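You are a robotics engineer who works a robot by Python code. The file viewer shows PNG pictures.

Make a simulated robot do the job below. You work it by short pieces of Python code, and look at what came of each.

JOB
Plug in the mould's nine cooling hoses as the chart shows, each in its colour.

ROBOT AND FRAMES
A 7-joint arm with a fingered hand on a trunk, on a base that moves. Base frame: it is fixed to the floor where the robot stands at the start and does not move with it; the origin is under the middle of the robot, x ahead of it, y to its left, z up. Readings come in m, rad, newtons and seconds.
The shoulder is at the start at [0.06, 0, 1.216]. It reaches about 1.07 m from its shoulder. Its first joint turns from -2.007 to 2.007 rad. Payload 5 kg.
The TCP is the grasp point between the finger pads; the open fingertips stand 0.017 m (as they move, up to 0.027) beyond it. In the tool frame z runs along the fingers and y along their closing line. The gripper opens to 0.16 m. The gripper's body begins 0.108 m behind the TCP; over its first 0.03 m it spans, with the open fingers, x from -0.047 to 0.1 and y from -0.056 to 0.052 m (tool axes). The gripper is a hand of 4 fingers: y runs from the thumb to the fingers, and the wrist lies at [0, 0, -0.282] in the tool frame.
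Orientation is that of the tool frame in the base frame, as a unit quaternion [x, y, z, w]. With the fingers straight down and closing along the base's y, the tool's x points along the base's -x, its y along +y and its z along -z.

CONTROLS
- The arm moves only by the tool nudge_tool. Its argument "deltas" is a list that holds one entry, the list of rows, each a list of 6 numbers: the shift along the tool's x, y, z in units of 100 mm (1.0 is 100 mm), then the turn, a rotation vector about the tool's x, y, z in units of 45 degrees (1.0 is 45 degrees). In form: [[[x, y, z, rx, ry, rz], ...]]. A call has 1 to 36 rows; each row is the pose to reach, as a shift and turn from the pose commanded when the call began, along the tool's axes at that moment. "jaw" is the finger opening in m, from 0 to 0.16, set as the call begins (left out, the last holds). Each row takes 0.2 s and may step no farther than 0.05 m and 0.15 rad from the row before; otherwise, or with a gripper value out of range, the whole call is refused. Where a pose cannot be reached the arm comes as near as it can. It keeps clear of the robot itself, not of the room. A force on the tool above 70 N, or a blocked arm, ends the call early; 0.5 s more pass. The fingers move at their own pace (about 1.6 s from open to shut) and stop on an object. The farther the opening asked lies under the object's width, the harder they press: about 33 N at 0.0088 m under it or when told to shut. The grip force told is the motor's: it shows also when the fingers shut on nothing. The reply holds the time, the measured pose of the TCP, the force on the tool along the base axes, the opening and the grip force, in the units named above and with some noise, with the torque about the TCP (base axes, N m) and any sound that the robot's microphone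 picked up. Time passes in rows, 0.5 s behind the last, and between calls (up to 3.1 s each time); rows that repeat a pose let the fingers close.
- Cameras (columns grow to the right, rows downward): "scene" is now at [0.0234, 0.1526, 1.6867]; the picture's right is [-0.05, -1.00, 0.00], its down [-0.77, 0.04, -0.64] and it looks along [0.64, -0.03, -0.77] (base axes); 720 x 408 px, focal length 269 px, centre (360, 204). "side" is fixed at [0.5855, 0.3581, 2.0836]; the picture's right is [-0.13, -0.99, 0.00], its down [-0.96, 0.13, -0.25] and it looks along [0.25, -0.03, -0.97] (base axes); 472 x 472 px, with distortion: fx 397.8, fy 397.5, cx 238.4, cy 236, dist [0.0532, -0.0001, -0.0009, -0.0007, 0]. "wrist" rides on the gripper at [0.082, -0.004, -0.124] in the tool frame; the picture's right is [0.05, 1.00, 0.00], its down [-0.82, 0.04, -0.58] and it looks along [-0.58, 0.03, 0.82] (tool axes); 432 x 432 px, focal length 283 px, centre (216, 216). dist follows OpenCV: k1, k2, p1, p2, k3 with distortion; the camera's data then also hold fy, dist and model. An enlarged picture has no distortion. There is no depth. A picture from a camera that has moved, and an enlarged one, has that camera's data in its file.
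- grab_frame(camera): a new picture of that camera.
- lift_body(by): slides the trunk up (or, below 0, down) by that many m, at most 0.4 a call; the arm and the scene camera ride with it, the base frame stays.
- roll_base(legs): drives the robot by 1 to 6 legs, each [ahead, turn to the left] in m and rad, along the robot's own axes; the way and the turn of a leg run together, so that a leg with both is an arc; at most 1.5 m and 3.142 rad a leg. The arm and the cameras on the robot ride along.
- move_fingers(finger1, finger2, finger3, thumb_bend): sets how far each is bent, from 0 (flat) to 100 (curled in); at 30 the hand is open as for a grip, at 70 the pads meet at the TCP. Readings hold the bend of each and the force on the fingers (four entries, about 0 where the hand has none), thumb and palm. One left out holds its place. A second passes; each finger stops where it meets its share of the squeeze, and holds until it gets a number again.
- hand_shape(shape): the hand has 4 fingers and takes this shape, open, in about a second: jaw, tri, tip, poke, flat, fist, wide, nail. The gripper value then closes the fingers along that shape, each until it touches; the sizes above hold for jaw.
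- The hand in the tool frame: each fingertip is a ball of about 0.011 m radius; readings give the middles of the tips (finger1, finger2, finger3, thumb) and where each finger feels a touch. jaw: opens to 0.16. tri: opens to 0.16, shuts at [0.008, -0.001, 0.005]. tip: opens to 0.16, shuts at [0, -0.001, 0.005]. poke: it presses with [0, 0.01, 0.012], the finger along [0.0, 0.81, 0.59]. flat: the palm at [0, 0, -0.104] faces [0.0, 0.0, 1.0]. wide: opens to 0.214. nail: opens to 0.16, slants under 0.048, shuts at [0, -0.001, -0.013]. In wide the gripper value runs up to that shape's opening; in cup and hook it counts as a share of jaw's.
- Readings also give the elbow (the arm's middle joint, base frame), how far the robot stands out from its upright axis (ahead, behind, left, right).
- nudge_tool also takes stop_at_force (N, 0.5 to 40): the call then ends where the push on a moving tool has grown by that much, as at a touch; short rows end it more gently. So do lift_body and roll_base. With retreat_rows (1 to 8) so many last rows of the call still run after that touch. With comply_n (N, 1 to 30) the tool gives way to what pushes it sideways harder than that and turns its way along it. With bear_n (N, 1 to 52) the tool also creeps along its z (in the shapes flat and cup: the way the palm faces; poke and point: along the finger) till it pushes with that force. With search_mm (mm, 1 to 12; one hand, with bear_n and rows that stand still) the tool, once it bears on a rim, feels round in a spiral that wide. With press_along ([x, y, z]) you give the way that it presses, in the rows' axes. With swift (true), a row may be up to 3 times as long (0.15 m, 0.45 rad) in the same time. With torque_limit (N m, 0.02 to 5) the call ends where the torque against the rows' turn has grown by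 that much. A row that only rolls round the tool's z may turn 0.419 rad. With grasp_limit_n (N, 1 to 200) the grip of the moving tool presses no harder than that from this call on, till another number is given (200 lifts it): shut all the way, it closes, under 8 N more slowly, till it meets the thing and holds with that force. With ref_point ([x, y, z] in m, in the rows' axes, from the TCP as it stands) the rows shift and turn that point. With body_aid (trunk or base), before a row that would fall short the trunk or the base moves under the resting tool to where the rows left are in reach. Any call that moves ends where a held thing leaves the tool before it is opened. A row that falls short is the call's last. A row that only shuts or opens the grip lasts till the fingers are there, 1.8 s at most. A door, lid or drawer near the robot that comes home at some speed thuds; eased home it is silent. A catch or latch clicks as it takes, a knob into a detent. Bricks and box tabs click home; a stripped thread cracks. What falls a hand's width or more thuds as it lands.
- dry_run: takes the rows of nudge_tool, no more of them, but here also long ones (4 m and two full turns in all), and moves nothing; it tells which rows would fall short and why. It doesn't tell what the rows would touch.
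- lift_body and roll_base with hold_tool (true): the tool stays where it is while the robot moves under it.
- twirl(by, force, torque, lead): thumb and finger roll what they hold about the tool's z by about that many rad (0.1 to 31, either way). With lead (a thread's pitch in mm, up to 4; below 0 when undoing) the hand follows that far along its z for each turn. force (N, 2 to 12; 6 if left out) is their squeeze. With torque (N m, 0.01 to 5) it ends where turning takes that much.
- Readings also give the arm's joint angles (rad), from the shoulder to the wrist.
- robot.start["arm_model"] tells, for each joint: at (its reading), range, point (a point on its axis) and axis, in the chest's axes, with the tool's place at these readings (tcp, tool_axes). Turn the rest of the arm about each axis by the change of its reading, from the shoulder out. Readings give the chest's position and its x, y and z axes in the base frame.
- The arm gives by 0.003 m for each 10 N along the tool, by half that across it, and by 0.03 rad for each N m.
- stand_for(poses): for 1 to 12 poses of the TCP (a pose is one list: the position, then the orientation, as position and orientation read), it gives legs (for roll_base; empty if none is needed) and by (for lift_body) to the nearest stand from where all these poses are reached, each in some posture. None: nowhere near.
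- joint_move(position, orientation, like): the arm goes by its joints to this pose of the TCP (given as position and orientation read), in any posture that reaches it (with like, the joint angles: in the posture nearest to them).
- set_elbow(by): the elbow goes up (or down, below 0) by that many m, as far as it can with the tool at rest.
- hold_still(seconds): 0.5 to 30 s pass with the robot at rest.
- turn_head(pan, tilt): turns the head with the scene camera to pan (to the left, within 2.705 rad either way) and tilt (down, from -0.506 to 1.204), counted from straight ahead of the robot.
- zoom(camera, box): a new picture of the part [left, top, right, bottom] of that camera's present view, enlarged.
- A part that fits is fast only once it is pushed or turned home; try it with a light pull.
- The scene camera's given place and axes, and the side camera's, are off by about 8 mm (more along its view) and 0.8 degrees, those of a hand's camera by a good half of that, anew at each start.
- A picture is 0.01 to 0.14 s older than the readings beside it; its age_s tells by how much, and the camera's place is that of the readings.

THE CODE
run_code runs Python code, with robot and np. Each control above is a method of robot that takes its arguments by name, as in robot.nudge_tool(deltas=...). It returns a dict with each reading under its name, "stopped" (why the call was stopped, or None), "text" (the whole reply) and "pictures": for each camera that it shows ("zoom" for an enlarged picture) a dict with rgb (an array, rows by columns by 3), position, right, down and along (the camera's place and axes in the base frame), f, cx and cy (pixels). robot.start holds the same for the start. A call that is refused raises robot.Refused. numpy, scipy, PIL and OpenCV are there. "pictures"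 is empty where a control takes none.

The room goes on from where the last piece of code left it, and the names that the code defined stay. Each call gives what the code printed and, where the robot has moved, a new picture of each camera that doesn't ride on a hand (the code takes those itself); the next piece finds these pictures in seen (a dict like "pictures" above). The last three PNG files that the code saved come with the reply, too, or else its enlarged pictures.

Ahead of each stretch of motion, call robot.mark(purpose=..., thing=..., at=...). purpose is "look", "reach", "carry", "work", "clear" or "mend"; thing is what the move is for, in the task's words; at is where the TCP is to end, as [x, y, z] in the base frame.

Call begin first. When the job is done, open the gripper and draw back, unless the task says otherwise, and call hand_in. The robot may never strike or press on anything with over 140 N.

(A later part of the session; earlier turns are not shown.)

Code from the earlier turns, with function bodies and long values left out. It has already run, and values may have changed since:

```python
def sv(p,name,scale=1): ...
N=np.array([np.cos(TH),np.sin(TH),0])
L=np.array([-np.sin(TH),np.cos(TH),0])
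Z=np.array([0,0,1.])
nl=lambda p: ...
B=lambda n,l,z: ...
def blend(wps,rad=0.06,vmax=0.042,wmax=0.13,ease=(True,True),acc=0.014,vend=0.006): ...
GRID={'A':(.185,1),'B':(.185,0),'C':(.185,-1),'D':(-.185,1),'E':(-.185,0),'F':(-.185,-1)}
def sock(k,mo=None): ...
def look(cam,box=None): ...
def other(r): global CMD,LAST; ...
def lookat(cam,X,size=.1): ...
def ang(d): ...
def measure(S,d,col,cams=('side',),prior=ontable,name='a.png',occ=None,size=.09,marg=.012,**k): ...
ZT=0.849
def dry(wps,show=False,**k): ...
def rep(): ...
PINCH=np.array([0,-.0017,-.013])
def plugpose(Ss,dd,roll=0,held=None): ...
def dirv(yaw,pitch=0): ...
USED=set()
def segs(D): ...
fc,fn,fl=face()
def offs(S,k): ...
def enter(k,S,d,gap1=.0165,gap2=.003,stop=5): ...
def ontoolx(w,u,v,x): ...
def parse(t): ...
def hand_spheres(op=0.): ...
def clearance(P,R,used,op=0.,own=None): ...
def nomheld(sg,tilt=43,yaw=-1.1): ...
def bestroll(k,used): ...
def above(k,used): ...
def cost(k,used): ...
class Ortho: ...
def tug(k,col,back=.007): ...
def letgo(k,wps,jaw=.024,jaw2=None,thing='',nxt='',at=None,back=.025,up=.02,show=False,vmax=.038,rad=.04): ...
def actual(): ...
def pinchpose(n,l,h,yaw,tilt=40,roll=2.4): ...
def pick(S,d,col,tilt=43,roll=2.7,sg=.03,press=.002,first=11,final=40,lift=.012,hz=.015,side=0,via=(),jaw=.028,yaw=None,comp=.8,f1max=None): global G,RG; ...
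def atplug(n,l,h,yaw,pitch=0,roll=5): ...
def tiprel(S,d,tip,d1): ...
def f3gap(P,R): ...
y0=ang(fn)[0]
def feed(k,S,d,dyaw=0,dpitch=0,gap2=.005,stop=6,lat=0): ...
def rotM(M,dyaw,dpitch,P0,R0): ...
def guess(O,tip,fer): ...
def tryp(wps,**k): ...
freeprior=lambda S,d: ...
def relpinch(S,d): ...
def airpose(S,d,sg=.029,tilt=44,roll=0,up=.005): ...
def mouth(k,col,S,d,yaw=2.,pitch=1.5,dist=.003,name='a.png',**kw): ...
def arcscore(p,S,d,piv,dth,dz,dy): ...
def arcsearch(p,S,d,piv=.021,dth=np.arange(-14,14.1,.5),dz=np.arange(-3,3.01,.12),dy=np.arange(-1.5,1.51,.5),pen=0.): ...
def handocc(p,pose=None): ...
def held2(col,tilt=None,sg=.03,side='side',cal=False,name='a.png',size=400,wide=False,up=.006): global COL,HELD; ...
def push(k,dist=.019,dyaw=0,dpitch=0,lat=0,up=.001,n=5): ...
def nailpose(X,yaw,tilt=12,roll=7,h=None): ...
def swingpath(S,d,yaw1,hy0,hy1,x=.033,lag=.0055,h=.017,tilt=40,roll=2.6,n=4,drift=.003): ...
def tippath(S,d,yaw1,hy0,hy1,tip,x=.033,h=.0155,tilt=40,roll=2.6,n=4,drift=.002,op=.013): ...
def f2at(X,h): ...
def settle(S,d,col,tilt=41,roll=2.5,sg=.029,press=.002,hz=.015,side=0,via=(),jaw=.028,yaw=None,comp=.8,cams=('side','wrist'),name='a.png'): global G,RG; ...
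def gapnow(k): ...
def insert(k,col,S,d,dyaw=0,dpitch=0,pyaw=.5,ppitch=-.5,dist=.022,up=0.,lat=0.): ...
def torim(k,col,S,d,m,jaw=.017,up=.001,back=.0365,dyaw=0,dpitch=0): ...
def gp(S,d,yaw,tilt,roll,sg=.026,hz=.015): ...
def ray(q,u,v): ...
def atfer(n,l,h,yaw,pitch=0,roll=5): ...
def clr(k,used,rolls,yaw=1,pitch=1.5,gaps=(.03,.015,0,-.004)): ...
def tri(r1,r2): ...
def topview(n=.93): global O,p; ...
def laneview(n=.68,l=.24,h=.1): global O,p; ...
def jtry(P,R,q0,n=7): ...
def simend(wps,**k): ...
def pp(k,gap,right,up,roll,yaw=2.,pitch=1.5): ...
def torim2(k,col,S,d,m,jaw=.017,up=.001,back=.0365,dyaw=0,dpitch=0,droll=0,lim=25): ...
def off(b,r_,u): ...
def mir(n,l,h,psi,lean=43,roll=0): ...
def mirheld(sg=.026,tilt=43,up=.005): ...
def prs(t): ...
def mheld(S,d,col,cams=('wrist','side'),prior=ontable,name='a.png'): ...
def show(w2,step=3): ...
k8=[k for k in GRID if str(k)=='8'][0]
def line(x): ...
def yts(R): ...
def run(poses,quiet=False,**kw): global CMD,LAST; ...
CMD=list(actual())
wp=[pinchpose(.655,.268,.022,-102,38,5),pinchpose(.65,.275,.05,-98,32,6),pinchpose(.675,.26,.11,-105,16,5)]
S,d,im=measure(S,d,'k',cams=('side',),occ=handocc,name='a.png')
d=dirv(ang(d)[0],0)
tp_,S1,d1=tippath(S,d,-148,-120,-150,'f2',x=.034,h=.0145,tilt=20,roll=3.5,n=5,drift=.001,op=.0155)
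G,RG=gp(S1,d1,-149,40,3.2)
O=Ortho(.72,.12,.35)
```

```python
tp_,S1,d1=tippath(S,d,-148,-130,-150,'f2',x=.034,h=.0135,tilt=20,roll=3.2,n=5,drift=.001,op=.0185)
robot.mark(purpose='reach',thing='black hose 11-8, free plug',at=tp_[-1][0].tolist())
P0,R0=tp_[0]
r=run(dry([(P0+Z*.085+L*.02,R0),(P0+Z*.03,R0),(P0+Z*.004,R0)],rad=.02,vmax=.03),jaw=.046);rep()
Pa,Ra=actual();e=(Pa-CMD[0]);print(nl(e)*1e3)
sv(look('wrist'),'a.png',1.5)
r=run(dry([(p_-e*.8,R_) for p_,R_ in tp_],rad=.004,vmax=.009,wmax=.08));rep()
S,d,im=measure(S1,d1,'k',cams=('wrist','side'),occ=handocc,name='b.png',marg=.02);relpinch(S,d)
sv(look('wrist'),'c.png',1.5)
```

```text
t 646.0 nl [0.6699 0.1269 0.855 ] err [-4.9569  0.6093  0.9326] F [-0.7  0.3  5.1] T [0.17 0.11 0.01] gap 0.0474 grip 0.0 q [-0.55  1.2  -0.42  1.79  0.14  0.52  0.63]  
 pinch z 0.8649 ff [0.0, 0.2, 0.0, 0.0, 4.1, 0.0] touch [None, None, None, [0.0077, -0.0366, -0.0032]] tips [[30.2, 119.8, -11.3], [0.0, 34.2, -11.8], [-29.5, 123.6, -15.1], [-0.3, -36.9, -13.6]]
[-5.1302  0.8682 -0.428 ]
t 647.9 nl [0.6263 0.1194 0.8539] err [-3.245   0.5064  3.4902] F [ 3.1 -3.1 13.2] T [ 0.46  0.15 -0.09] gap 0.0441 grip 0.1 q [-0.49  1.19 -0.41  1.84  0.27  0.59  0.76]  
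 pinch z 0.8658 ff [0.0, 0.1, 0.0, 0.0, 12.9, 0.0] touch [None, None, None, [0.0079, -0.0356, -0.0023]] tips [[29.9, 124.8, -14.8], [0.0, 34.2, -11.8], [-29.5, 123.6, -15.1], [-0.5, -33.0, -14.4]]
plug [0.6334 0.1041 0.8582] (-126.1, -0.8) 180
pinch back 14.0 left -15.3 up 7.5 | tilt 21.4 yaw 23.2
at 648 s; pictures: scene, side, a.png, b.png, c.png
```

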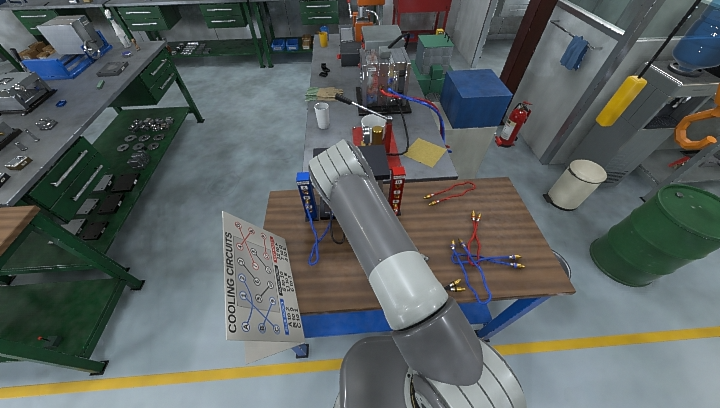

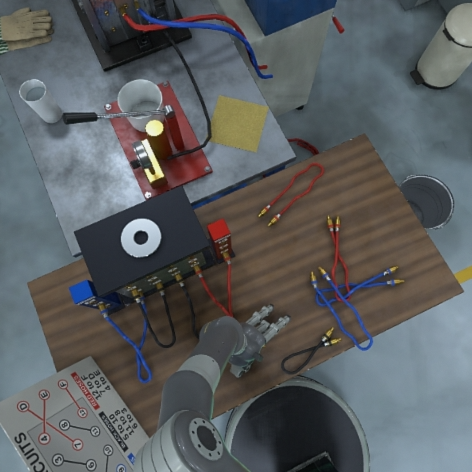

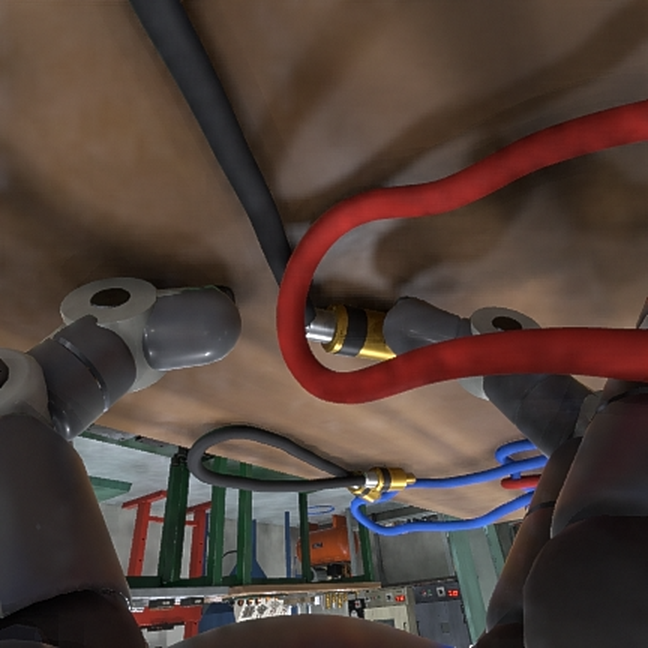

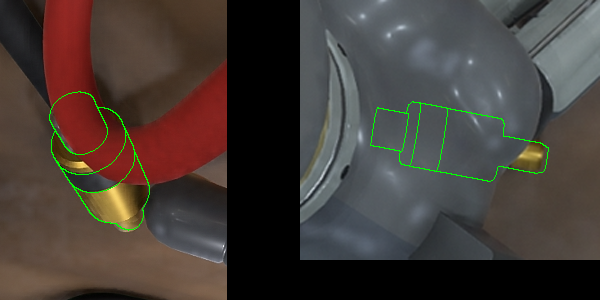

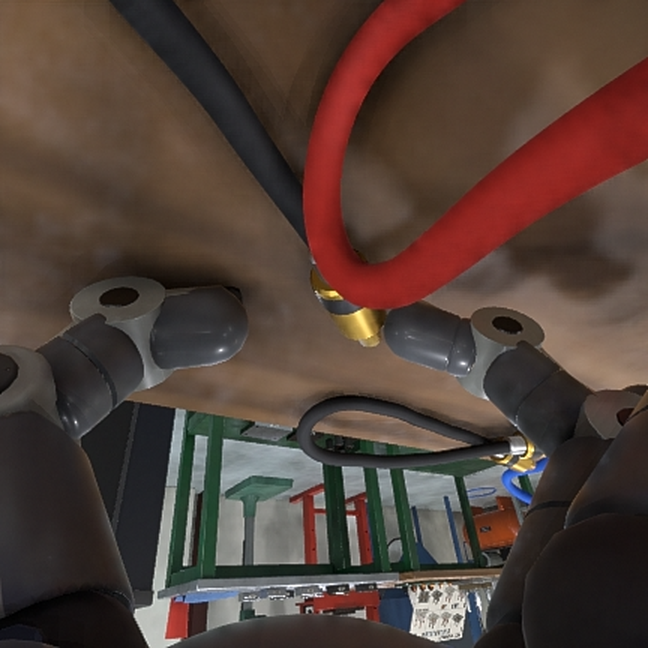

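```python
d=dirv(ang(d)[0],0)
tp_,S1,d1=tippath(S,d,-156,-150,-152,'f2',x=.036,h=.016,tilt=20,roll=2.2,n=3,drift=.0015,op=.0185)
e=actual()[0]-CMD[0];e[2]=0
r=run(dry([(p_-e*.8,R_) for p_,R_ in tp_[1:]],rad=.004,vmax=.007,wmax=.08));rep()
S,d,im=measure(S1,d1,'k',cams=('wrist','side'),occ=handocc,name='b.png',marg=.02);relpinch(S,d)
sv(look('wrist'),'c.png',1.5)
```

```text
t 649.2 nl [0.6092 0.1293 0.8541] err [-2.9006 -0.2796  0.9636] F [ 2.7 -1.3  8.9] T [ 0.23  0.05 -0.01] gap 0.0476 grip 0.0 q [-0.5   1.17 -0.39  1.89  0.3   0.56  0.77]  
 pinch z 0.8658 ff [0.0, 0.3, 0.0, 0.0, 8.2, 0.0] touch [None, [0.0001, 0.0248, -0.0068], None, [0.0081, -0.0303, -0.0008]] tips [[29.9, 124.8, -14.8], [0.0, 34.2, -11.8], [-29.5, 123.6, -15.1], [-0.6, -37.9, -12.8]]
plug [0.6232 0.117  0.8576] (-130.7, -1.1) 78
pinch back 6.0 left -20.7 up 8.3 | tilt 21.2 yaw 20.6
at 649 s; pictures: scene, side, b.png, c.png
```

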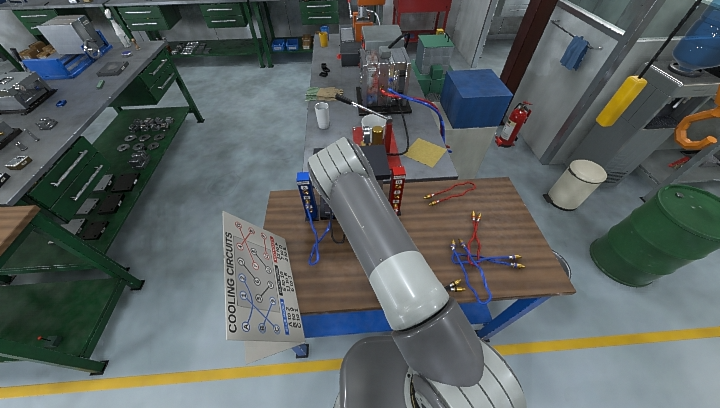

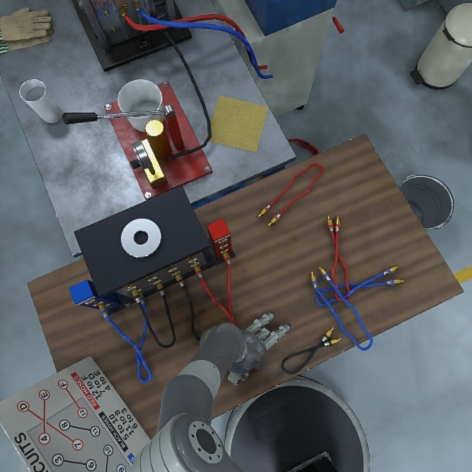

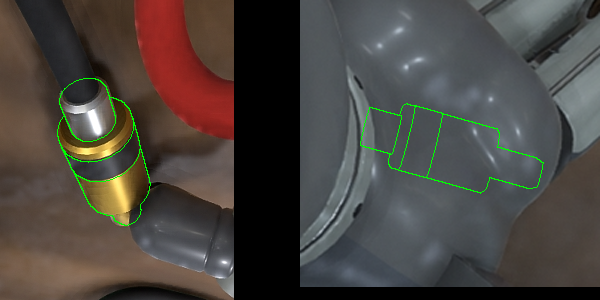

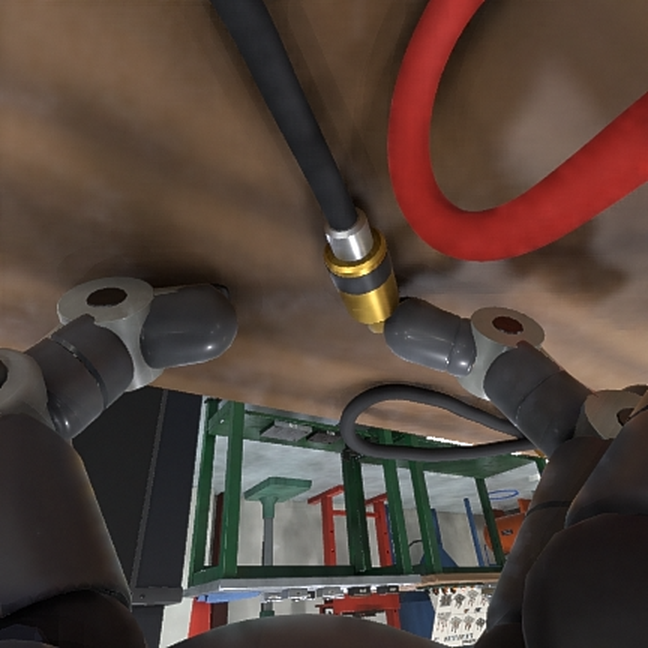

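```python
d2=dirv(-126,0);S2=B(.656,.135,ZT+.009)+d2*.037
G,RG=gp(S2,d2,-133,42,3.4,sg=.025,hz=.0165);G=G+np.cross(Z,d2)*-.003
e=actual()[0]-CMD[0];e[2]=0
Gm,Rm=gp(S2,d2,-142,28,2.6,sg=.018,hz=.0172);Gm=Gm+np.cross(Z,d2)*-.006
r=run(dry([(Gm-e*.8,Rm),(G-e*.6,RG)],rad=.004,vmax=.007,wmax=.07),jaw=.028);rep();print(yts(actual()[1]))
S,d,im=measure(S2,d2,'k',cams=('wrist','side'),occ=handocc,name='b.png',marg=.02);relpinch(S,d)
sv(look('wrist'),'c.png',1.5);O=Ortho(.70,.14,.3);O.show('a.png')
```

```text
t 651.6 nl [0.6376 0.118  0.8568] err [-7.4534  0.1091  0.7103] F [-1.8  1.4  3.1] T [ 0.03 -0.22  0.  ] gap 0.0278 grip 0.1 q [-0.69  1.41 -0.53  1.54 -0.09  1.06  0.7 ]  
 pinch z 0.8653 ff [0.6, 0.1, 0.0, 0.0, 1.8, 0.0] touch [[0.0377, 0.1237, -0.0067], None, None, [0.0089, -0.0271, -0.0017]] tips [[29.9, 124.8, -14.8], [-0.2, 23.4, -12.5], [-29.5, 123.6, -15.1], [0.0, -26.0, -14.1]]
(np.float64(-133.6), np.float64(41.7), np.float64(3.5))
plug [0.6384 0.1119 0.8578] (-124.9, -3.7) 271
pinch back 14.5 left -5.0 up 7.0 | tilt 45.9 yaw 6.0
at 652 s; pictures: scene, side, b.png, c.png, a.png
```

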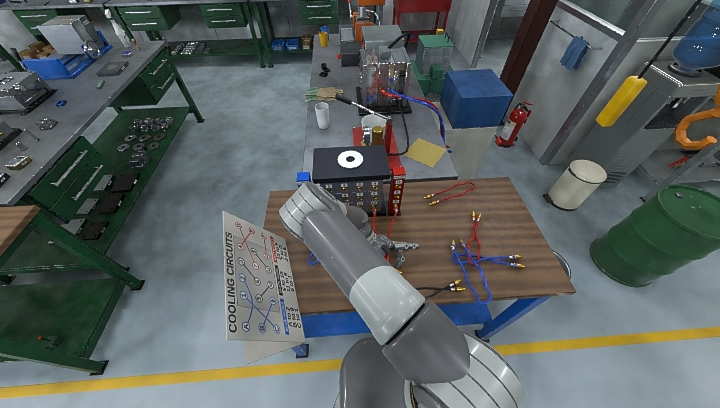

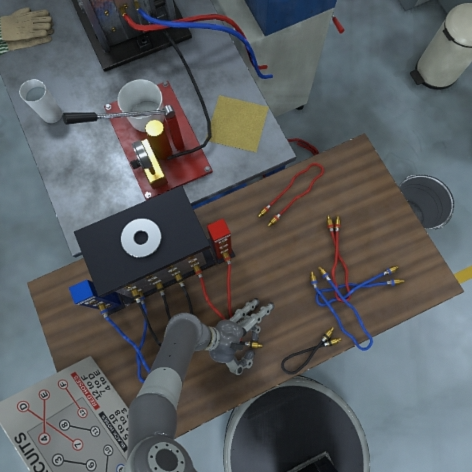

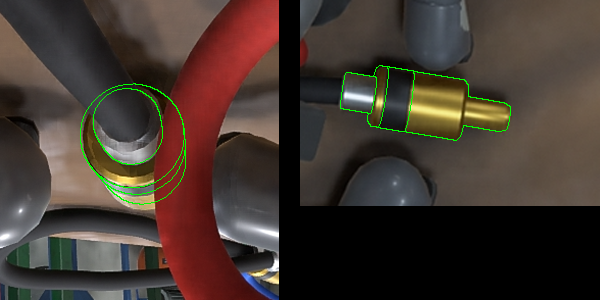

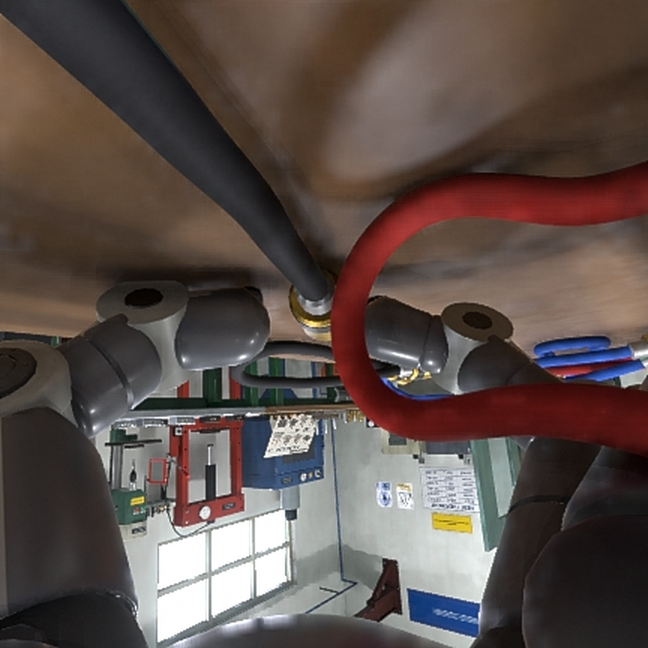

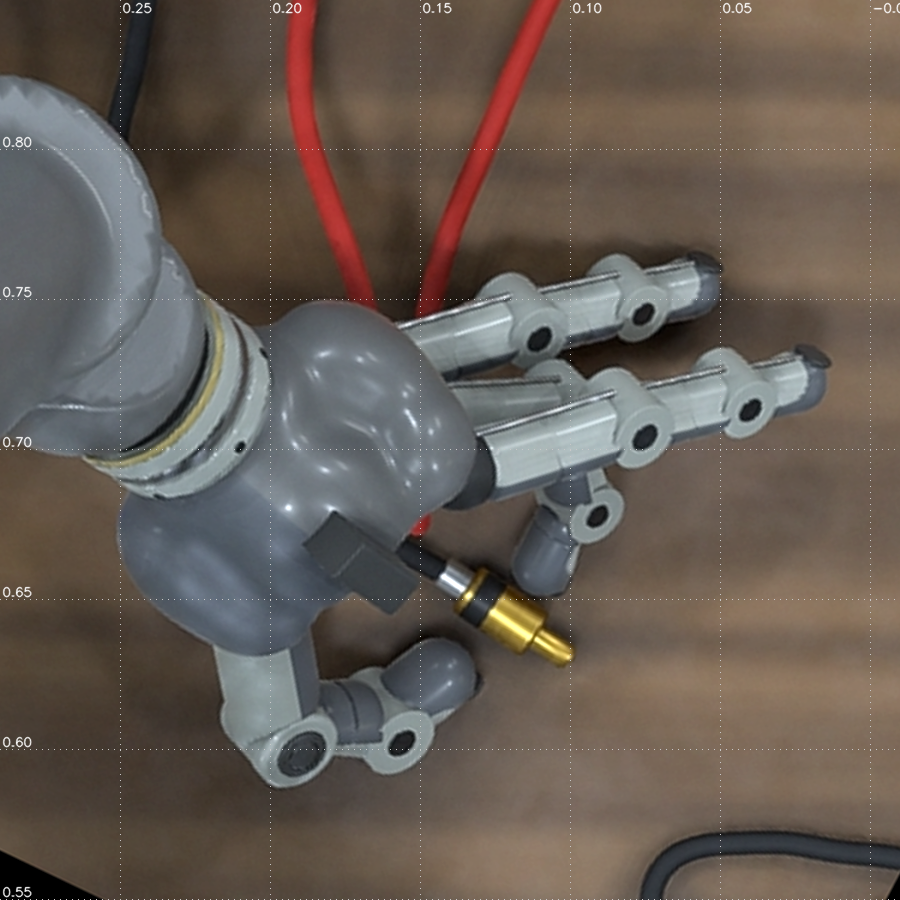

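```python
d=dirv(ang(d)[0],0)
def shift_to(S,d,yaw,sg=.0255,tilt=43,roll=3.0,press=.003,side=0.,hop=.003):
    global G,RG
    Pa,Ra=actual();Gt,Rt=gp(S,d,yaw,tilt,roll,sg=sg,hz=.0162);Gt=Gt+np.cross(Z,d)*side
    dP=(Gt+Rt@PINCH)-(Pa+Ra@PINCH);dP[2]=0
    Rc=CMD[1];RG=Rt
    pin=CMD[0]+Rc@PINCH+dP;pin[2]=ZT+.0162
    G=pin-RG@PINCH
    r=run([(CMD[0]*.7+G*.3+Z*hop,Rc),(CMD[0]*.2+G*.8+Z*hop,RG),(G+Z*hop*.6,RG),(G-Z*press*.5,RG),(G-Z*press,RG)]);rep();return r
r=shift_to(S,d,-128,side=-.001)
S,d,im=measure(S,d,'k',cams=('wrist','side'),occ=handocc,name='b.png',marg=.015);relpinch(S,d)
sv(look('wrist'),'c.png',1.5)
```

```text
t 653.0 nl [0.6505 0.1238 0.8559] err [-5.2854 -0.4782  2.9794] F [-5.4 -0.5 12. ] T [ 0.07 -0.3   0.07] gap 0.0285 grip 0.0 q [-0.71  1.43 -0.54  1.51 -0.13  1.06  0.68]  
 pinch z 0.8643 ff [3.0, 0.1, 0.1, 0.0, 7.9, 0.1] touch [[0.0359, 0.1238, -0.0088], None, None, [0.0074, -0.0284, -0.0031]] tips [[29.9, 124.8, -14.8], [-0.2, 23.4, -12.5], [-29.5, 123.6, -15.1], [0.5, -26.5, -15.1]]
plug [0.6383 0.1117 0.8575] (-124.5, -2.5) 272
pinch back 26.7 left 0.6 up 6.0 | tilt 45.4 yaw 1.6
at 653 s; pictures: scene, side, b.png, c.png
```

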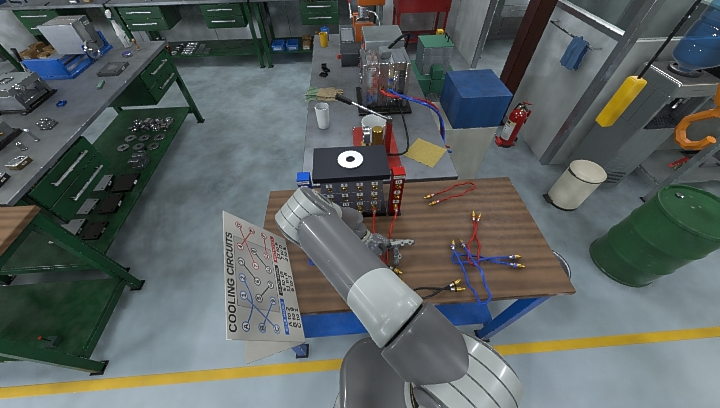

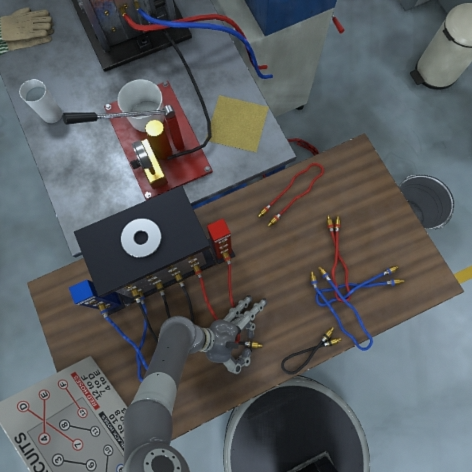

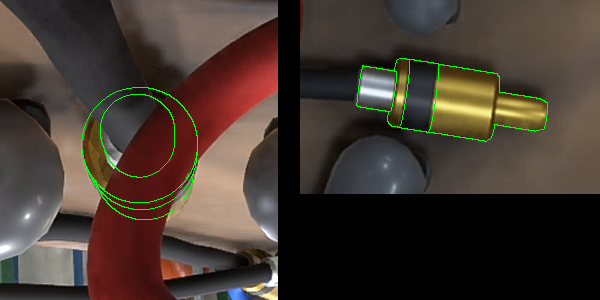

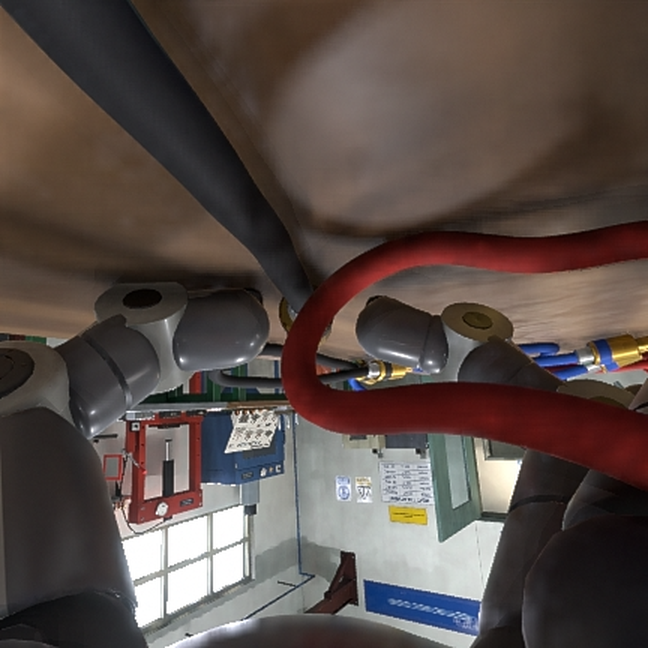

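```python
G=G+d*.0025-N*.001
r=run([(CMD[0]+d*.0025-N*.001,CMD[1])]*2,jaw=0.0,grasp_limit_n=11,quiet=True);rep();print(r['finger_gap'],r['force'])
assert .006<r['finger_gap']<.018
r=run(blend([tuple(CMD),(G+Z*.008+d*.004,RG)],vmax=.008),quiet=True);rep()
P,R=actual();d=dirv(-126,0);S=P+R@PINCH+d*.025-Z*.006
S,d=mheld(S,d,'k',prior=freeprior,cams=('wrist','side'),name='b.png');HELD=(R.T@(S-P),R.T@d);sv(look('wrist'),'c.png',1.5)
```

```text
pinch z 0.8642 ff [2.4, 1.1, 0.0, 0.0, 7.4, 0.0] touch [[0.036, 0.1253, -0.0083], [0.0017, 0.0075, -0.0102], None, [0.0072, -0.0211, -0.0045]] tips [[30.4, 125.7, -15.9], [-0.2, 15.2, -10.4], [-29.5, 123.6, -15.1], [0.5, -20.9, -15.1]]
0.0151 [-2.2, 1.8, 8.9]
 pinch z 0.8713 ff [2.3, 8.7, 0.0, 0.0, 8.9, 0.0] touch [[0.0363, 0.1147, -0.0009], [-0.0011, 0.0065, -0.0073], None, [0.0013, -0.0114, -0.0107]] tips [[30.4, 116.3, -6.5], [-0.4, 13.9, -11.9], [-30.5, 108.9, -2.8], [-1.0, -20.0, -13.5]]
plug [0.6348 0.1067 0.8682] (-125.2, -2.6) 191
pinch back 26.0 left 0.4 up 2.2 | tilt 45.7 yaw 1.0
at 655 s; pictures: scene, side, b.png, c.png
```

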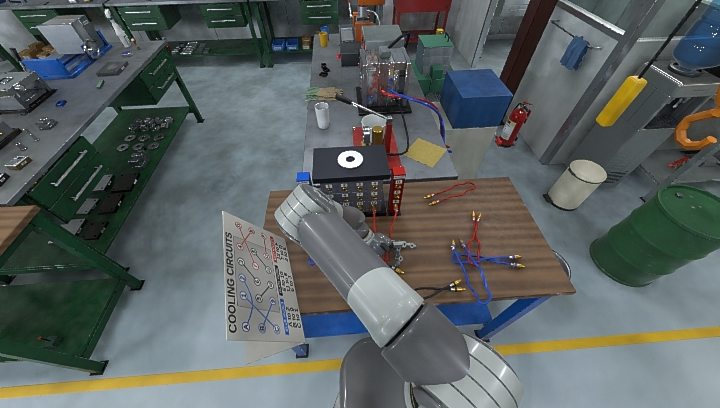

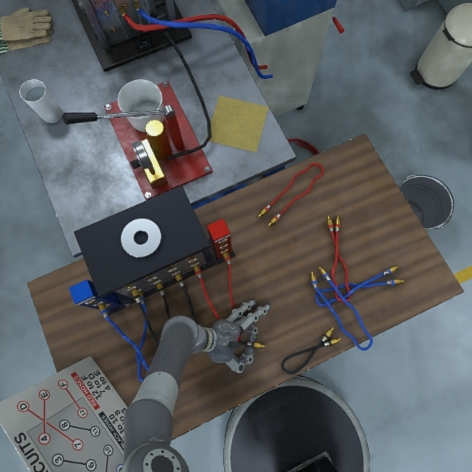

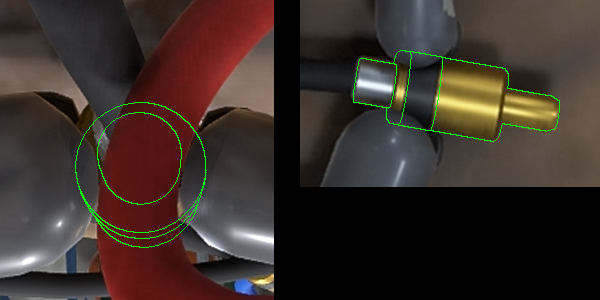

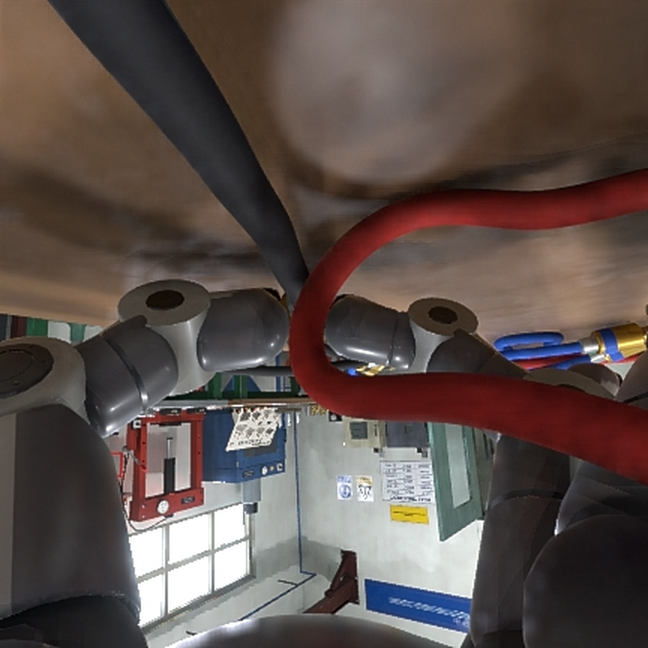

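```python
r=run([tuple(CMD)]*5,jaw=0.0,grasp_limit_n=33,quiet=True);rep()
assert not r['stopped'] and r['finger forces'][1]>18
r=other(robot.move_fingers(finger1=0,finger3=0));rep()
s_,d_=nomheld(.027,43,0);HELD=(s_,d_)
wp=[atfer(.648,.14,.05,-126,4,6),atfer(.66,.145,.11,-113,12,5),atfer(.73,.147,.14,-68,15,4),atfer(.79,.166,.138,-20,8,3),pp(k8,.04,0,.002,3,2.5)]
robot.mark(purpose='carry',thing='black hose 11-8, second plug to port 8',at=pp(k8,0,0,0,3,1.5)[0].tolist())
r=run(dry(wp,rad=.03,vmax=.035));rep()
S,d,im=held2('k',cal=True,name='a.png',wide=True);print(offs(S+d*.014,k8))
sv(look('wrist'),'c.png',1.5)
```

```text
pinch z 0.8740 ff [4.0, 28.2, 0.1, 0.1, 28.4, 0.1] touch [[0.0353, 0.1099, 0.0014], [-0.001, 0.0067, -0.0044], None, [-0.0015, -0.0112, -0.0055]] tips [[29.9, 111.7, -5.7], [-0.4, 14.1, -11.2], [-29.7, 96.2, 3.7], [0.2, -19.0, -14.0]]
 pinch z 0.8719 ff [0.0, 29.2, 0.0, 0.0, 29.1, 0.1] touch [None, [-0.0008, 0.0075, -0.004], None, [-0.0008, -0.0099, -0.0057]] tips [[30.1, 127.4, -18.3], [-0.1, 14.0, -9.9], [-29.6, 125.4, -15.4], [0.2, -19.0, -14.0]]
t 661.3 nl [0.8599 0.178  0.9711] err [-4.5993 -1.6819 -1.0385] F [-0.7  0.2 -1. ] T [ 0.03 -0.05 -0.02] gap 0.1335 grip 28.5 q [-1.12  1.75 -1.2   2.04 -0.11 -1.25  0.61]  
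 pinch z 0.9808 ff [0.1, 28.5, 0.0, 0.0, 28.5, 0.0] touch [None, [-0.0012, 0.007, -0.004], None, [-0.0014, -0.0098, -0.0048]] tips [[30.2, 126.8, -17.6], [-0.1, 14.0, -9.9], [-29.9, 126.1, -16.8], [0.2, -19.0, -14.0]]
sockets 3 [0.2 1.3] [0.1 0. ]
plug [0.8779 0.1767 0.9744] (0.1, 3.8) (23.8, 2.5, -0.8, 0.0, 'alt', 21.2) (24.2, 0.2, -0.1, 0.2) | back 26.0 up 6.0, y -0.9, tilt 40.2 yaw -1.5
[-31.1  -2.7   1.4]
at 661 s; pictures: scene, side, a.png, c.png
```

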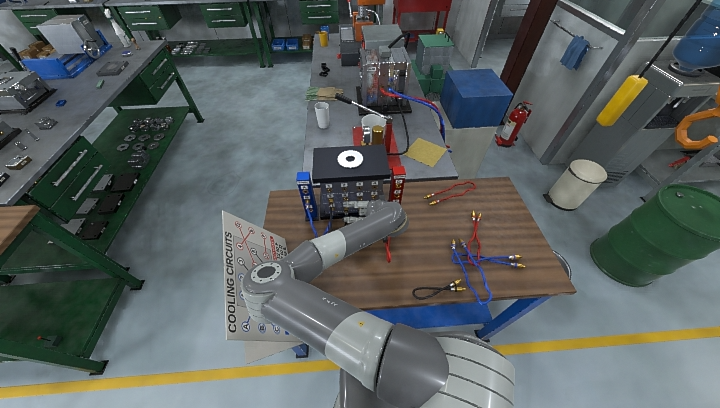

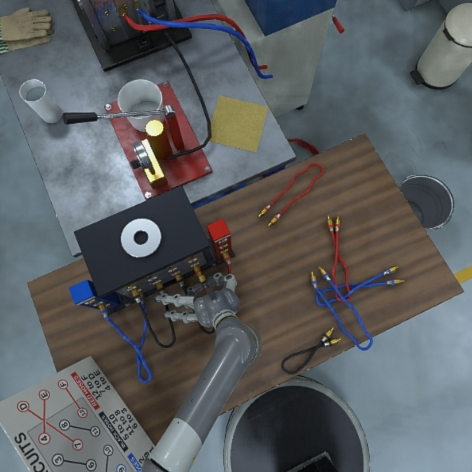

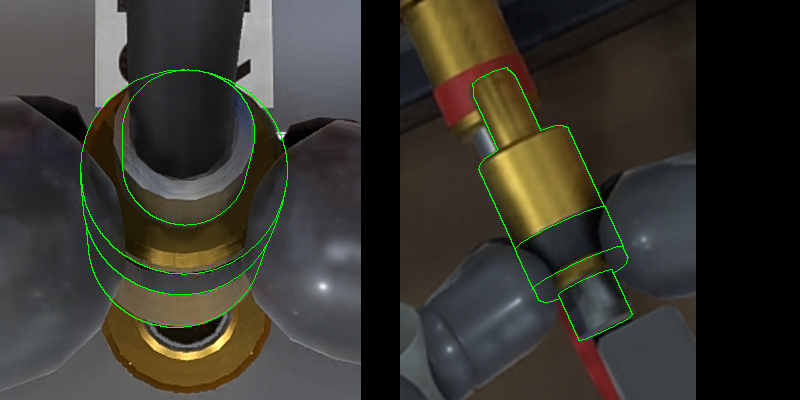

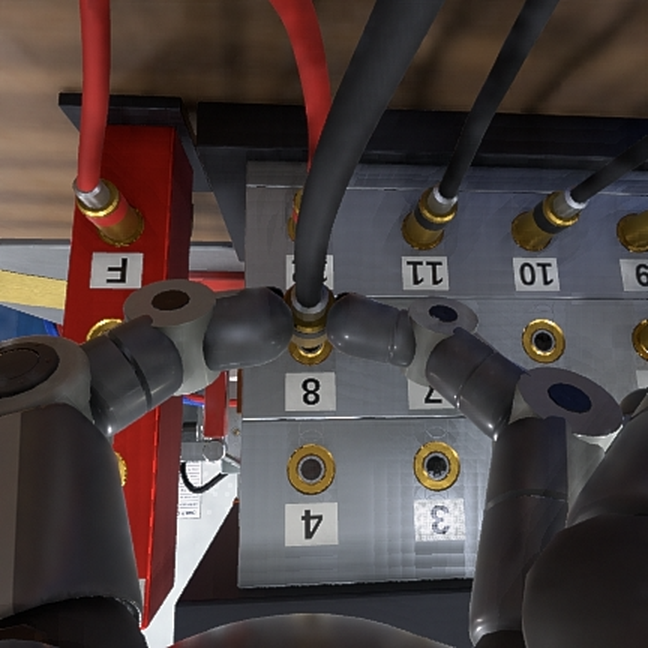

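```python
S,d,o=mouth(k8,'k',S,d,yaw=2.8,pitch=1.5)
```

```text
sockets 3 [ 0.8 -0.4] [0.4 0.2]
plug [0.9067 0.1784 0.9732] (2.6, 1.6) (25.4, -0.5, 0.1, 0.0, 'alt', 22.0) (26.2, 0.2, 0.0, -0.0) | back 25.5 up 5.8, y -0.8, tilt 40.4 yaw -1.1
tip [-2.4 -0.2 -0.4] dir (2.6, 1.6) f3 gap 20.6 F [ 0.1 -0.9 -0.5]
at 662 s; pictures: scene, side, a.png
```

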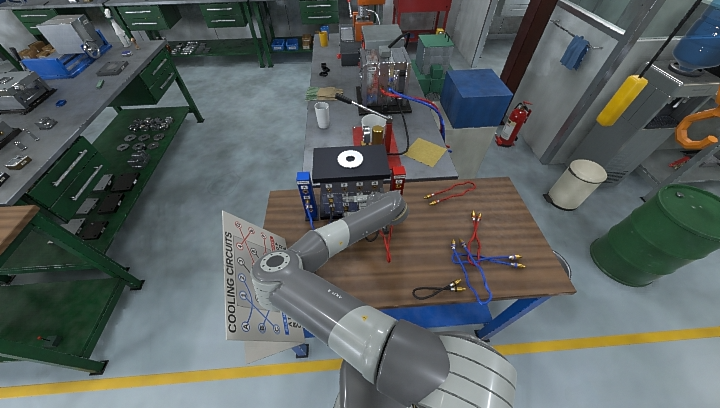

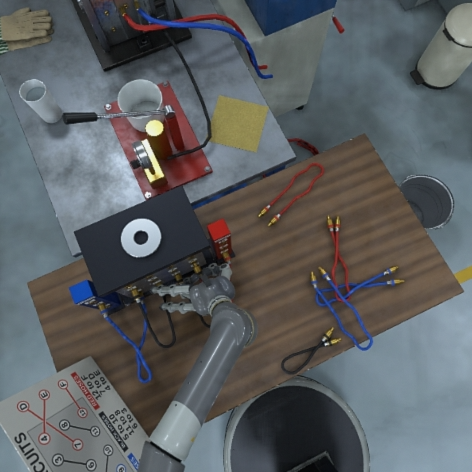

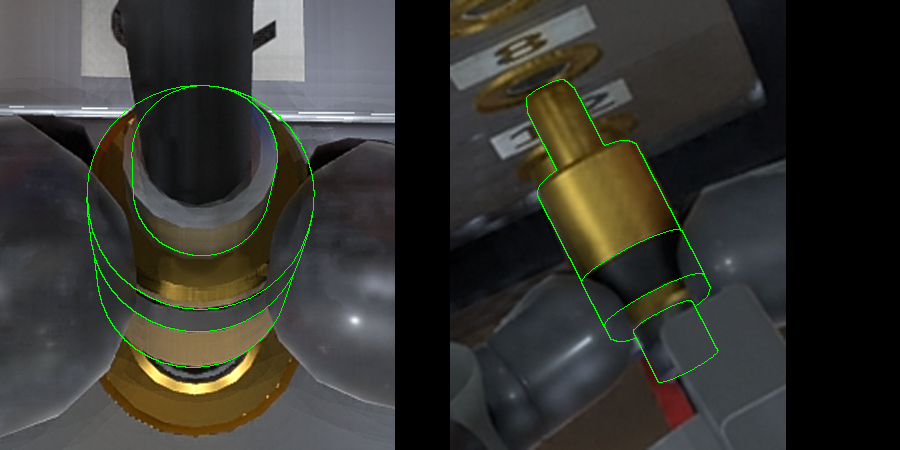

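```python
robot.mark(purpose='work',thing='black hose 11-8, plug into port 8',at=(CMD[0]+fn*.02).tolist())
ok=insert(k8,'k',S,d);print(ok)
```

```text
t 663.8 nl [0.8992 0.179  0.9712] err [-5.552  -4.0458 -2.0803] F [-5.1  0.7  0.3] T [ 0.02 -0.03 -0.02] gap 0.1334 grip 29.4 q [-1.03  1.75 -1.26  1.9  -0.21 -1.25  0.65]  
gap after feed 6.3 F [-5.1  0.7  0.3]
t 665.3 nl [0.9132 0.1799 0.9732] err [-12.3849  -3.1194   0.022 ] F [-19.3   2.4   0.9] T [-0.01  0.03  0.13] gap 0.1336 grip 32.4 q [-1.    1.75 -1.28  1.84 -0.25 -1.25  0.67]  {'heard': 'snap'}
  ff [0.0, 33.9, 1.9, 0.0, 29.7, 0.1] f3 gap -2.7 heard snap
sockets 2 [-1. -0.] [0.2 0.1]
gap -0.2 mm dir (-1.2, 1.1) (17.8, 0.0, 0.6, -0.4, 'alt', 11.9) pinch back 18.2 left 0.2 up 7.0
True
at 665 s; pictures: scene, side, a.png
```

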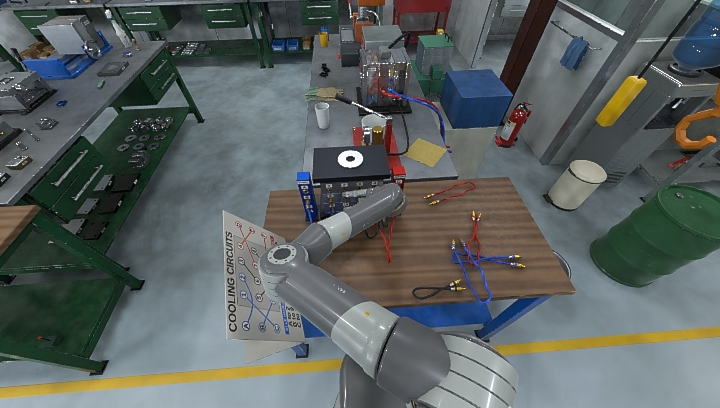

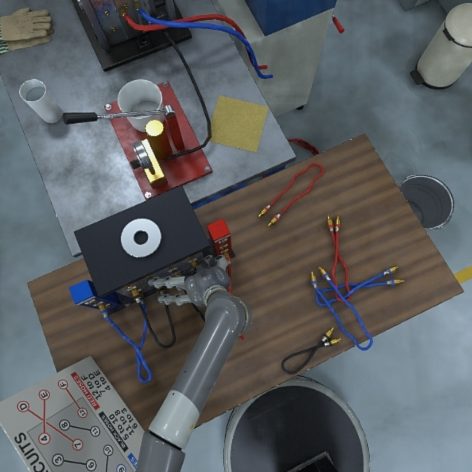

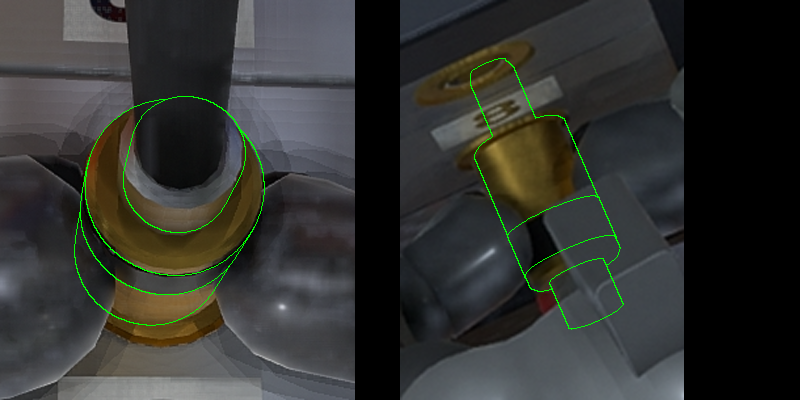

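```python
USED.add(k8)
nm_,H_=hand_spheres(0)
fill=np.array([(0,y,z,.006) for y in np.arange(-.05,.051,.008) for z in np.arange(-.1,-.025,.008) if abs(y)<.02+(-z-.02)*1.2])
nmA=np.r_[nm_,['ring']*len(fill)];HA=np.vstack([H_,fill])
HN=nomheld(.026,41,-1)
def pairc(k,j,roll,held=HN):
    """rigid clearance (mm) and hose deflection (deg) that plug j costs the hand at port k"""
    rc=1;df=0;who=''
    for gap in (-.004,.005,.02):
        P,R=plugpose(sock(k)-fn*gap,dirv(y0+2.8,1.5),roll,held=held);X=P+HA[:,:3]@R.T-sock(j);r=HA[:,3]
        x=-(X@fn);rad=np.hypot(X@fl,X[:,2])
        dd=np.minimum(np.hypot(np.maximum(rad-.009,0),np.maximum(x-.028,0)),np.hypot(np.maximum(rad-.0055,0),np.maximum(x-.037,0)))-r;rc=min(rc,dd.min())
        m=(x>.03)&(x<.15);pen=(r+.004-rad)[m]
        if len(pen):
            a=np.degrees(np.arctan2(np.maximum(pen,0),np.maximum(x[m]-.037,0)+.012));i=a.argmax()
            if a[i]>df: df=a[i];who=nmA[m][i]
    return rc*1e3,df,who
rolls=list(range(-30,91,10))
for k in ['6','7','3','4','2','1','E','D','C','A']:
    print('port',k,' '*6,' '.join('%7d'%r_ for r_ in rolls))
    o=[]
    for roll in rolls:
        P,R=plugpose(sock(k)+fn*.004,dirv(y0+2.8,1.5),roll,held=HN);c=[(a,b) for a,b in clearance(P,R,[],0) if b not in('f3-face','f3-mfL','f3-mfR')][0];o.append('%7s'%('' if c[0]>.003 else '%d%s'%(c[0]*1e3,c[1][:2]+c[1].split('-')[1][:2])))
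    print('   fixed     ',' '.join(o))
    for j in GRID:
        if j==k: continue
        v=[pairc(k,j,r_) for r_ in rolls]
        if any(a<3 or b>3 for a,b,c in v): print('   %3s %s    '%(j,'*' if j in USED else ' '),' '.join('%7s'%(('R%d'%a if a<2 else '')+('%s%d'%(c[:2]+':',b) if b>3 and a>=2 else '')) for a,b,c in v))
```

```text
6           R-6     R-7     R-2                                                                                
     8 *                                 R-1     R-8    R-14    R-14     R-6   ri:13   ri:13   ri:15   ca:13   ca:11
     9 *          R0   f1:10                                                                                        
    11 *                                                                                                          R1
    12 *                                                                                         R-5     R-6      R0
port 3            -30     -20     -10       0      10      20      30      40      50      60      70      80      90
   fixed                                       -9f3to -10f3to   0f3to                                                
     D                                                                                                 wr:12   wr:19
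     1           R-7    R-11    R-10   f1:11   f1:10                                                                
     2           R-6     R-7     R-2                                                                                
     4                                   R-1     R-8    R-14    R-14     R-6   ri:13   ri:13   ri:15   ca:13   ca:11
     5 *          R0   f1:10                                                                                        
     7                                                                                                            R1
     8 *                                                                                         R-5     R-6      R0
port 4            -30     -20     -10       0      10      20      30      40      50      60      70      80      90
   fixed                                       -9f3to -10f3to   0f3to                                                
     D                                                            R0    th:8   th:15   th:21   pa:21   pa:20   pa:19
     E                                                                                                          th:5
     2           R-7    R-11    R-10   f1:11   f1:10                                                                
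     3           R-6     R-7     R-2                                                                                
     6            R0   f1:10                                                                                        
     8 *                                                                                                          R1
port 2            -30     -20     -10       0      10      20      30      40      50      60      70      80      90
   fixed                                       -6f3to -10f3to   0f3to                                                
     1           R-6     R-7     R-2                                                                                
     3                                   R-1     R-8    R-14    R-14     R-6   ri:13   ri:13   ri:15   ca:13   ca:11
     4                                                                                  pa:3   pa:22   pa:29   pa:29
     6                                                                                                            R1
     7                                                                                           R-5     R-6      R0
     8 *                                                                                                        pa:3
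port 1            -30     -20     -10       0      10      20      30      40      50      60      70      80      90
   fixed                                                                                                             
     A           R-8     R-3   f1:10   f1:11                                                                        
     B *       f1:22                                                                                                
     2                                   R-1     R-8    R-14    R-14     R-6   ri:13   ri:13   ri:15   ca:13   ca:11
     3                                                                                  pa:3   pa:22   pa:29   pa:29
     4                                                                                                  wr:9   wr:14
     5 *                                                                                                          R1
     6                                                                                           R-5     R-6      R0
     7                                                                                                          pa:3
port E            -30     -20     -10       0      10      20      30      40      50      60      70      80      90
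   fixed                                                               -2f3to -11f3to  -4f3to                        
     D         ri:10   ri:11   ca:14   ca:10   ri:11    ri:8    ri:8    ri:9     R-2     R-8     R-8     R-2        
     F *                                                                                                          R1
     4          pa:4             R-3     R-9    R-11     R-7   f1:13    f1:8                                        
     8 *         R-8     R-3   f1:10   f1:11                                                                        
    12 *       f1:22                                                                                                
port D            -30     -20     -10       0      10      20      30      40      50      60      70      80      90
   fixed                                       -9f3to -10f3to   0f3to                                                
     E                                                                                                            R1
     4           R-8     R-3   f1:10   f1:11                                                                        
     8 *       f1:22                                                                                                
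port C            -30     -20     -10       0      10      20      30      40      50      60      70      80      90
   fixed      -11f1be  -1f1be                                                                   1thbe  -7thbe -15thbe
     A          pa:3   pa:19   pa:21   pa:20   pa:22   pa:12                      R0     R-9    R-11     R-9   f1:19
     B *       ri:10   ri:11   ca:14   ca:10   ri:11    ri:8    ri:8    ri:9     R-2     R-8     R-8     R-2        
     1                                                  wr:3   wr:15   wr:14                                        
     2                                                                          wr:3                                
     5 *                                                       pa:10   pa:26   pa:29   pa:29   pa:27   f3:15     R-1
     6                                                                                 wr:13   wr:15    wr:3        
     9 *                                                          R0    th:8   th:15   th:21   pa:21   pa:20   pa:19
    10 *                                                                                               wr:12   wr:19
port A            -30     -20     -10       0      10      20      30      40      50      60      70      80      90
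   fixed                                                                                                             
     B *                                                                                                          R1
     1                                                            R0    th:8   th:15   th:21   pa:21   pa:20   pa:19
     2                                                                                                 wr:12   wr:19
     5 *                                                                                                        th:5
at 665 s; pictures: none, as the robot has not moved
```

```python
rolls=[-20,-15,-10,-5,0,5,10,15,20,25,30,40,50,60,70,80]
def table(k,rolls=rolls,held=HN):
    print('port',k,' '*3,' '.join('%6d'%r_ for r_ in rolls))
    o=[]
    for roll in rolls:
        P,R=plugpose(sock(k)+fn*.004,dirv(y0+2.8,1.5),roll,held=held);c=[(a,b) for a,b in clearance(P,R,[],0) if b not in('f3-face','f3-mfL','f3-mfR')][0];o.append('%6s'%('' if c[0]>.003 else '%d%s'%(c[0]*1e3,c[1][:2]+c[1].split('-')[1][:1])))
    print('   fixed  ',' '.join(o))
    for j in GRID:
        if j==k: continue
        v=[pairc(k,j,r_,held) for r_ in rolls]
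        if any(a<3 or b>3 for a,b,c in v): print('   %3s %s  '%(j,'*' if j in USED else ' '),' '.join('%6s'%(('R%d'%a if a<2 else '')+('%s%d'%(c[:2]+':',b) if b>3 and a>=2 else '')) for a,b,c in v))
for k in ['6','7']: table(k)
p=lookat('scene',B(.80,.42,ZT+.05),.25);sv(p,'a.png')
```

```text
port 6        -20    -15    -10     -5      0      5     10     15     20     25     30     40     50     60     70     80
   fixed                                                                                 -2f3t -11f3t -11f3t -11f3t -11f3t
     1      pa:11  f2:10   f3:8     R0    R-1    R-2     R0     R0   f1:4   f1:9  f1:13   f1:8                            
     2      ri:11  ca:11  ca:14  ca:13  ca:10   ri:8  ri:11   ri:9   ri:8  ri:12   ri:8   ri:9    R-2    R-8    R-8    R-2
     3        R-3    R-4    R-2     R0  th:21  th:23  th:21  th:17  pa:17  pa:18  pa:19  pa:19  pa:19  pa:17  f2:14     R0
     4                                                                                   pa:10  pa:17  wr:22  pa:16  pa:13
     5 *      R-7    R-5    R-2     R0                                                                                    
     7                                    R-1    R-4    R-8   R-10   R-14   R-14   R-14    R-6  ri:13  ri:13  ri:15  ca:13
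     8 *                                                                                                pa:3  pa:22  pa:29
    11 *                                                                                                        R-5    R-6
port 7        -20    -15    -10     -5      0      5     10     15     20     25     30     40     50     60     70     80
   fixed                                                                                 -2f3t -11f3t -11f3t -11f3t -11f3t
     D                                                                                                 wr:13  wr:15   wr:3
     E                                                                                                               wr:12
     1                                     R1    R-3   R-10   R-11    R-5          f1:6                                   
     2      pa:11  f2:10   f3:8     R0    R-1    R-2     R0     R0   f1:4   f1:9  f1:13   f1:8                            
     3      ri:11  ca:11  ca:14  ca:13  ca:10   ri:8  ri:11   ri:9   ri:8  ri:12   ri:8   ri:9    R-2    R-8    R-8    R-2
     4        R-3    R-4    R-2     R0  th:21  th:23  th:21  th:17  pa:17  pa:18  pa:19  pa:19  pa:19  pa:17  f2:14     R0
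     5 *     R-11   R-11   R-10    R-2  f1:11  f1:24  f1:10                                                               
     6        R-7    R-5    R-2     R0                                                                                    
     8 *                                  R-1    R-4    R-8   R-10   R-14   R-14   R-14    R-6  ri:13  ri:13  ri:15  ca:13
     9 *    f1:10                                                                                                         
    12 *                                                                                                        R-5    R-6
at 665 s; pictures: a.png
```

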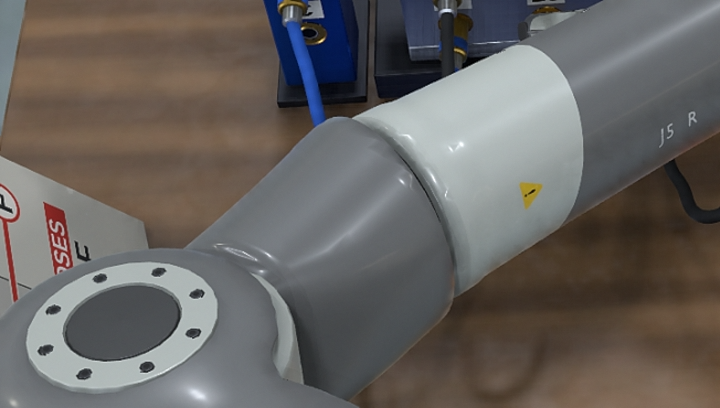

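```python
O=Ortho(.80,-.17,.62);O.show('a.png');O2=Ortho(.97,-.13,.3);O2.show('b.png');O3=Ortho(.72,-.27,.36);O3.show('c.png')
```

```text
at 665 s; pictures: a.png, b.png, c.png
```

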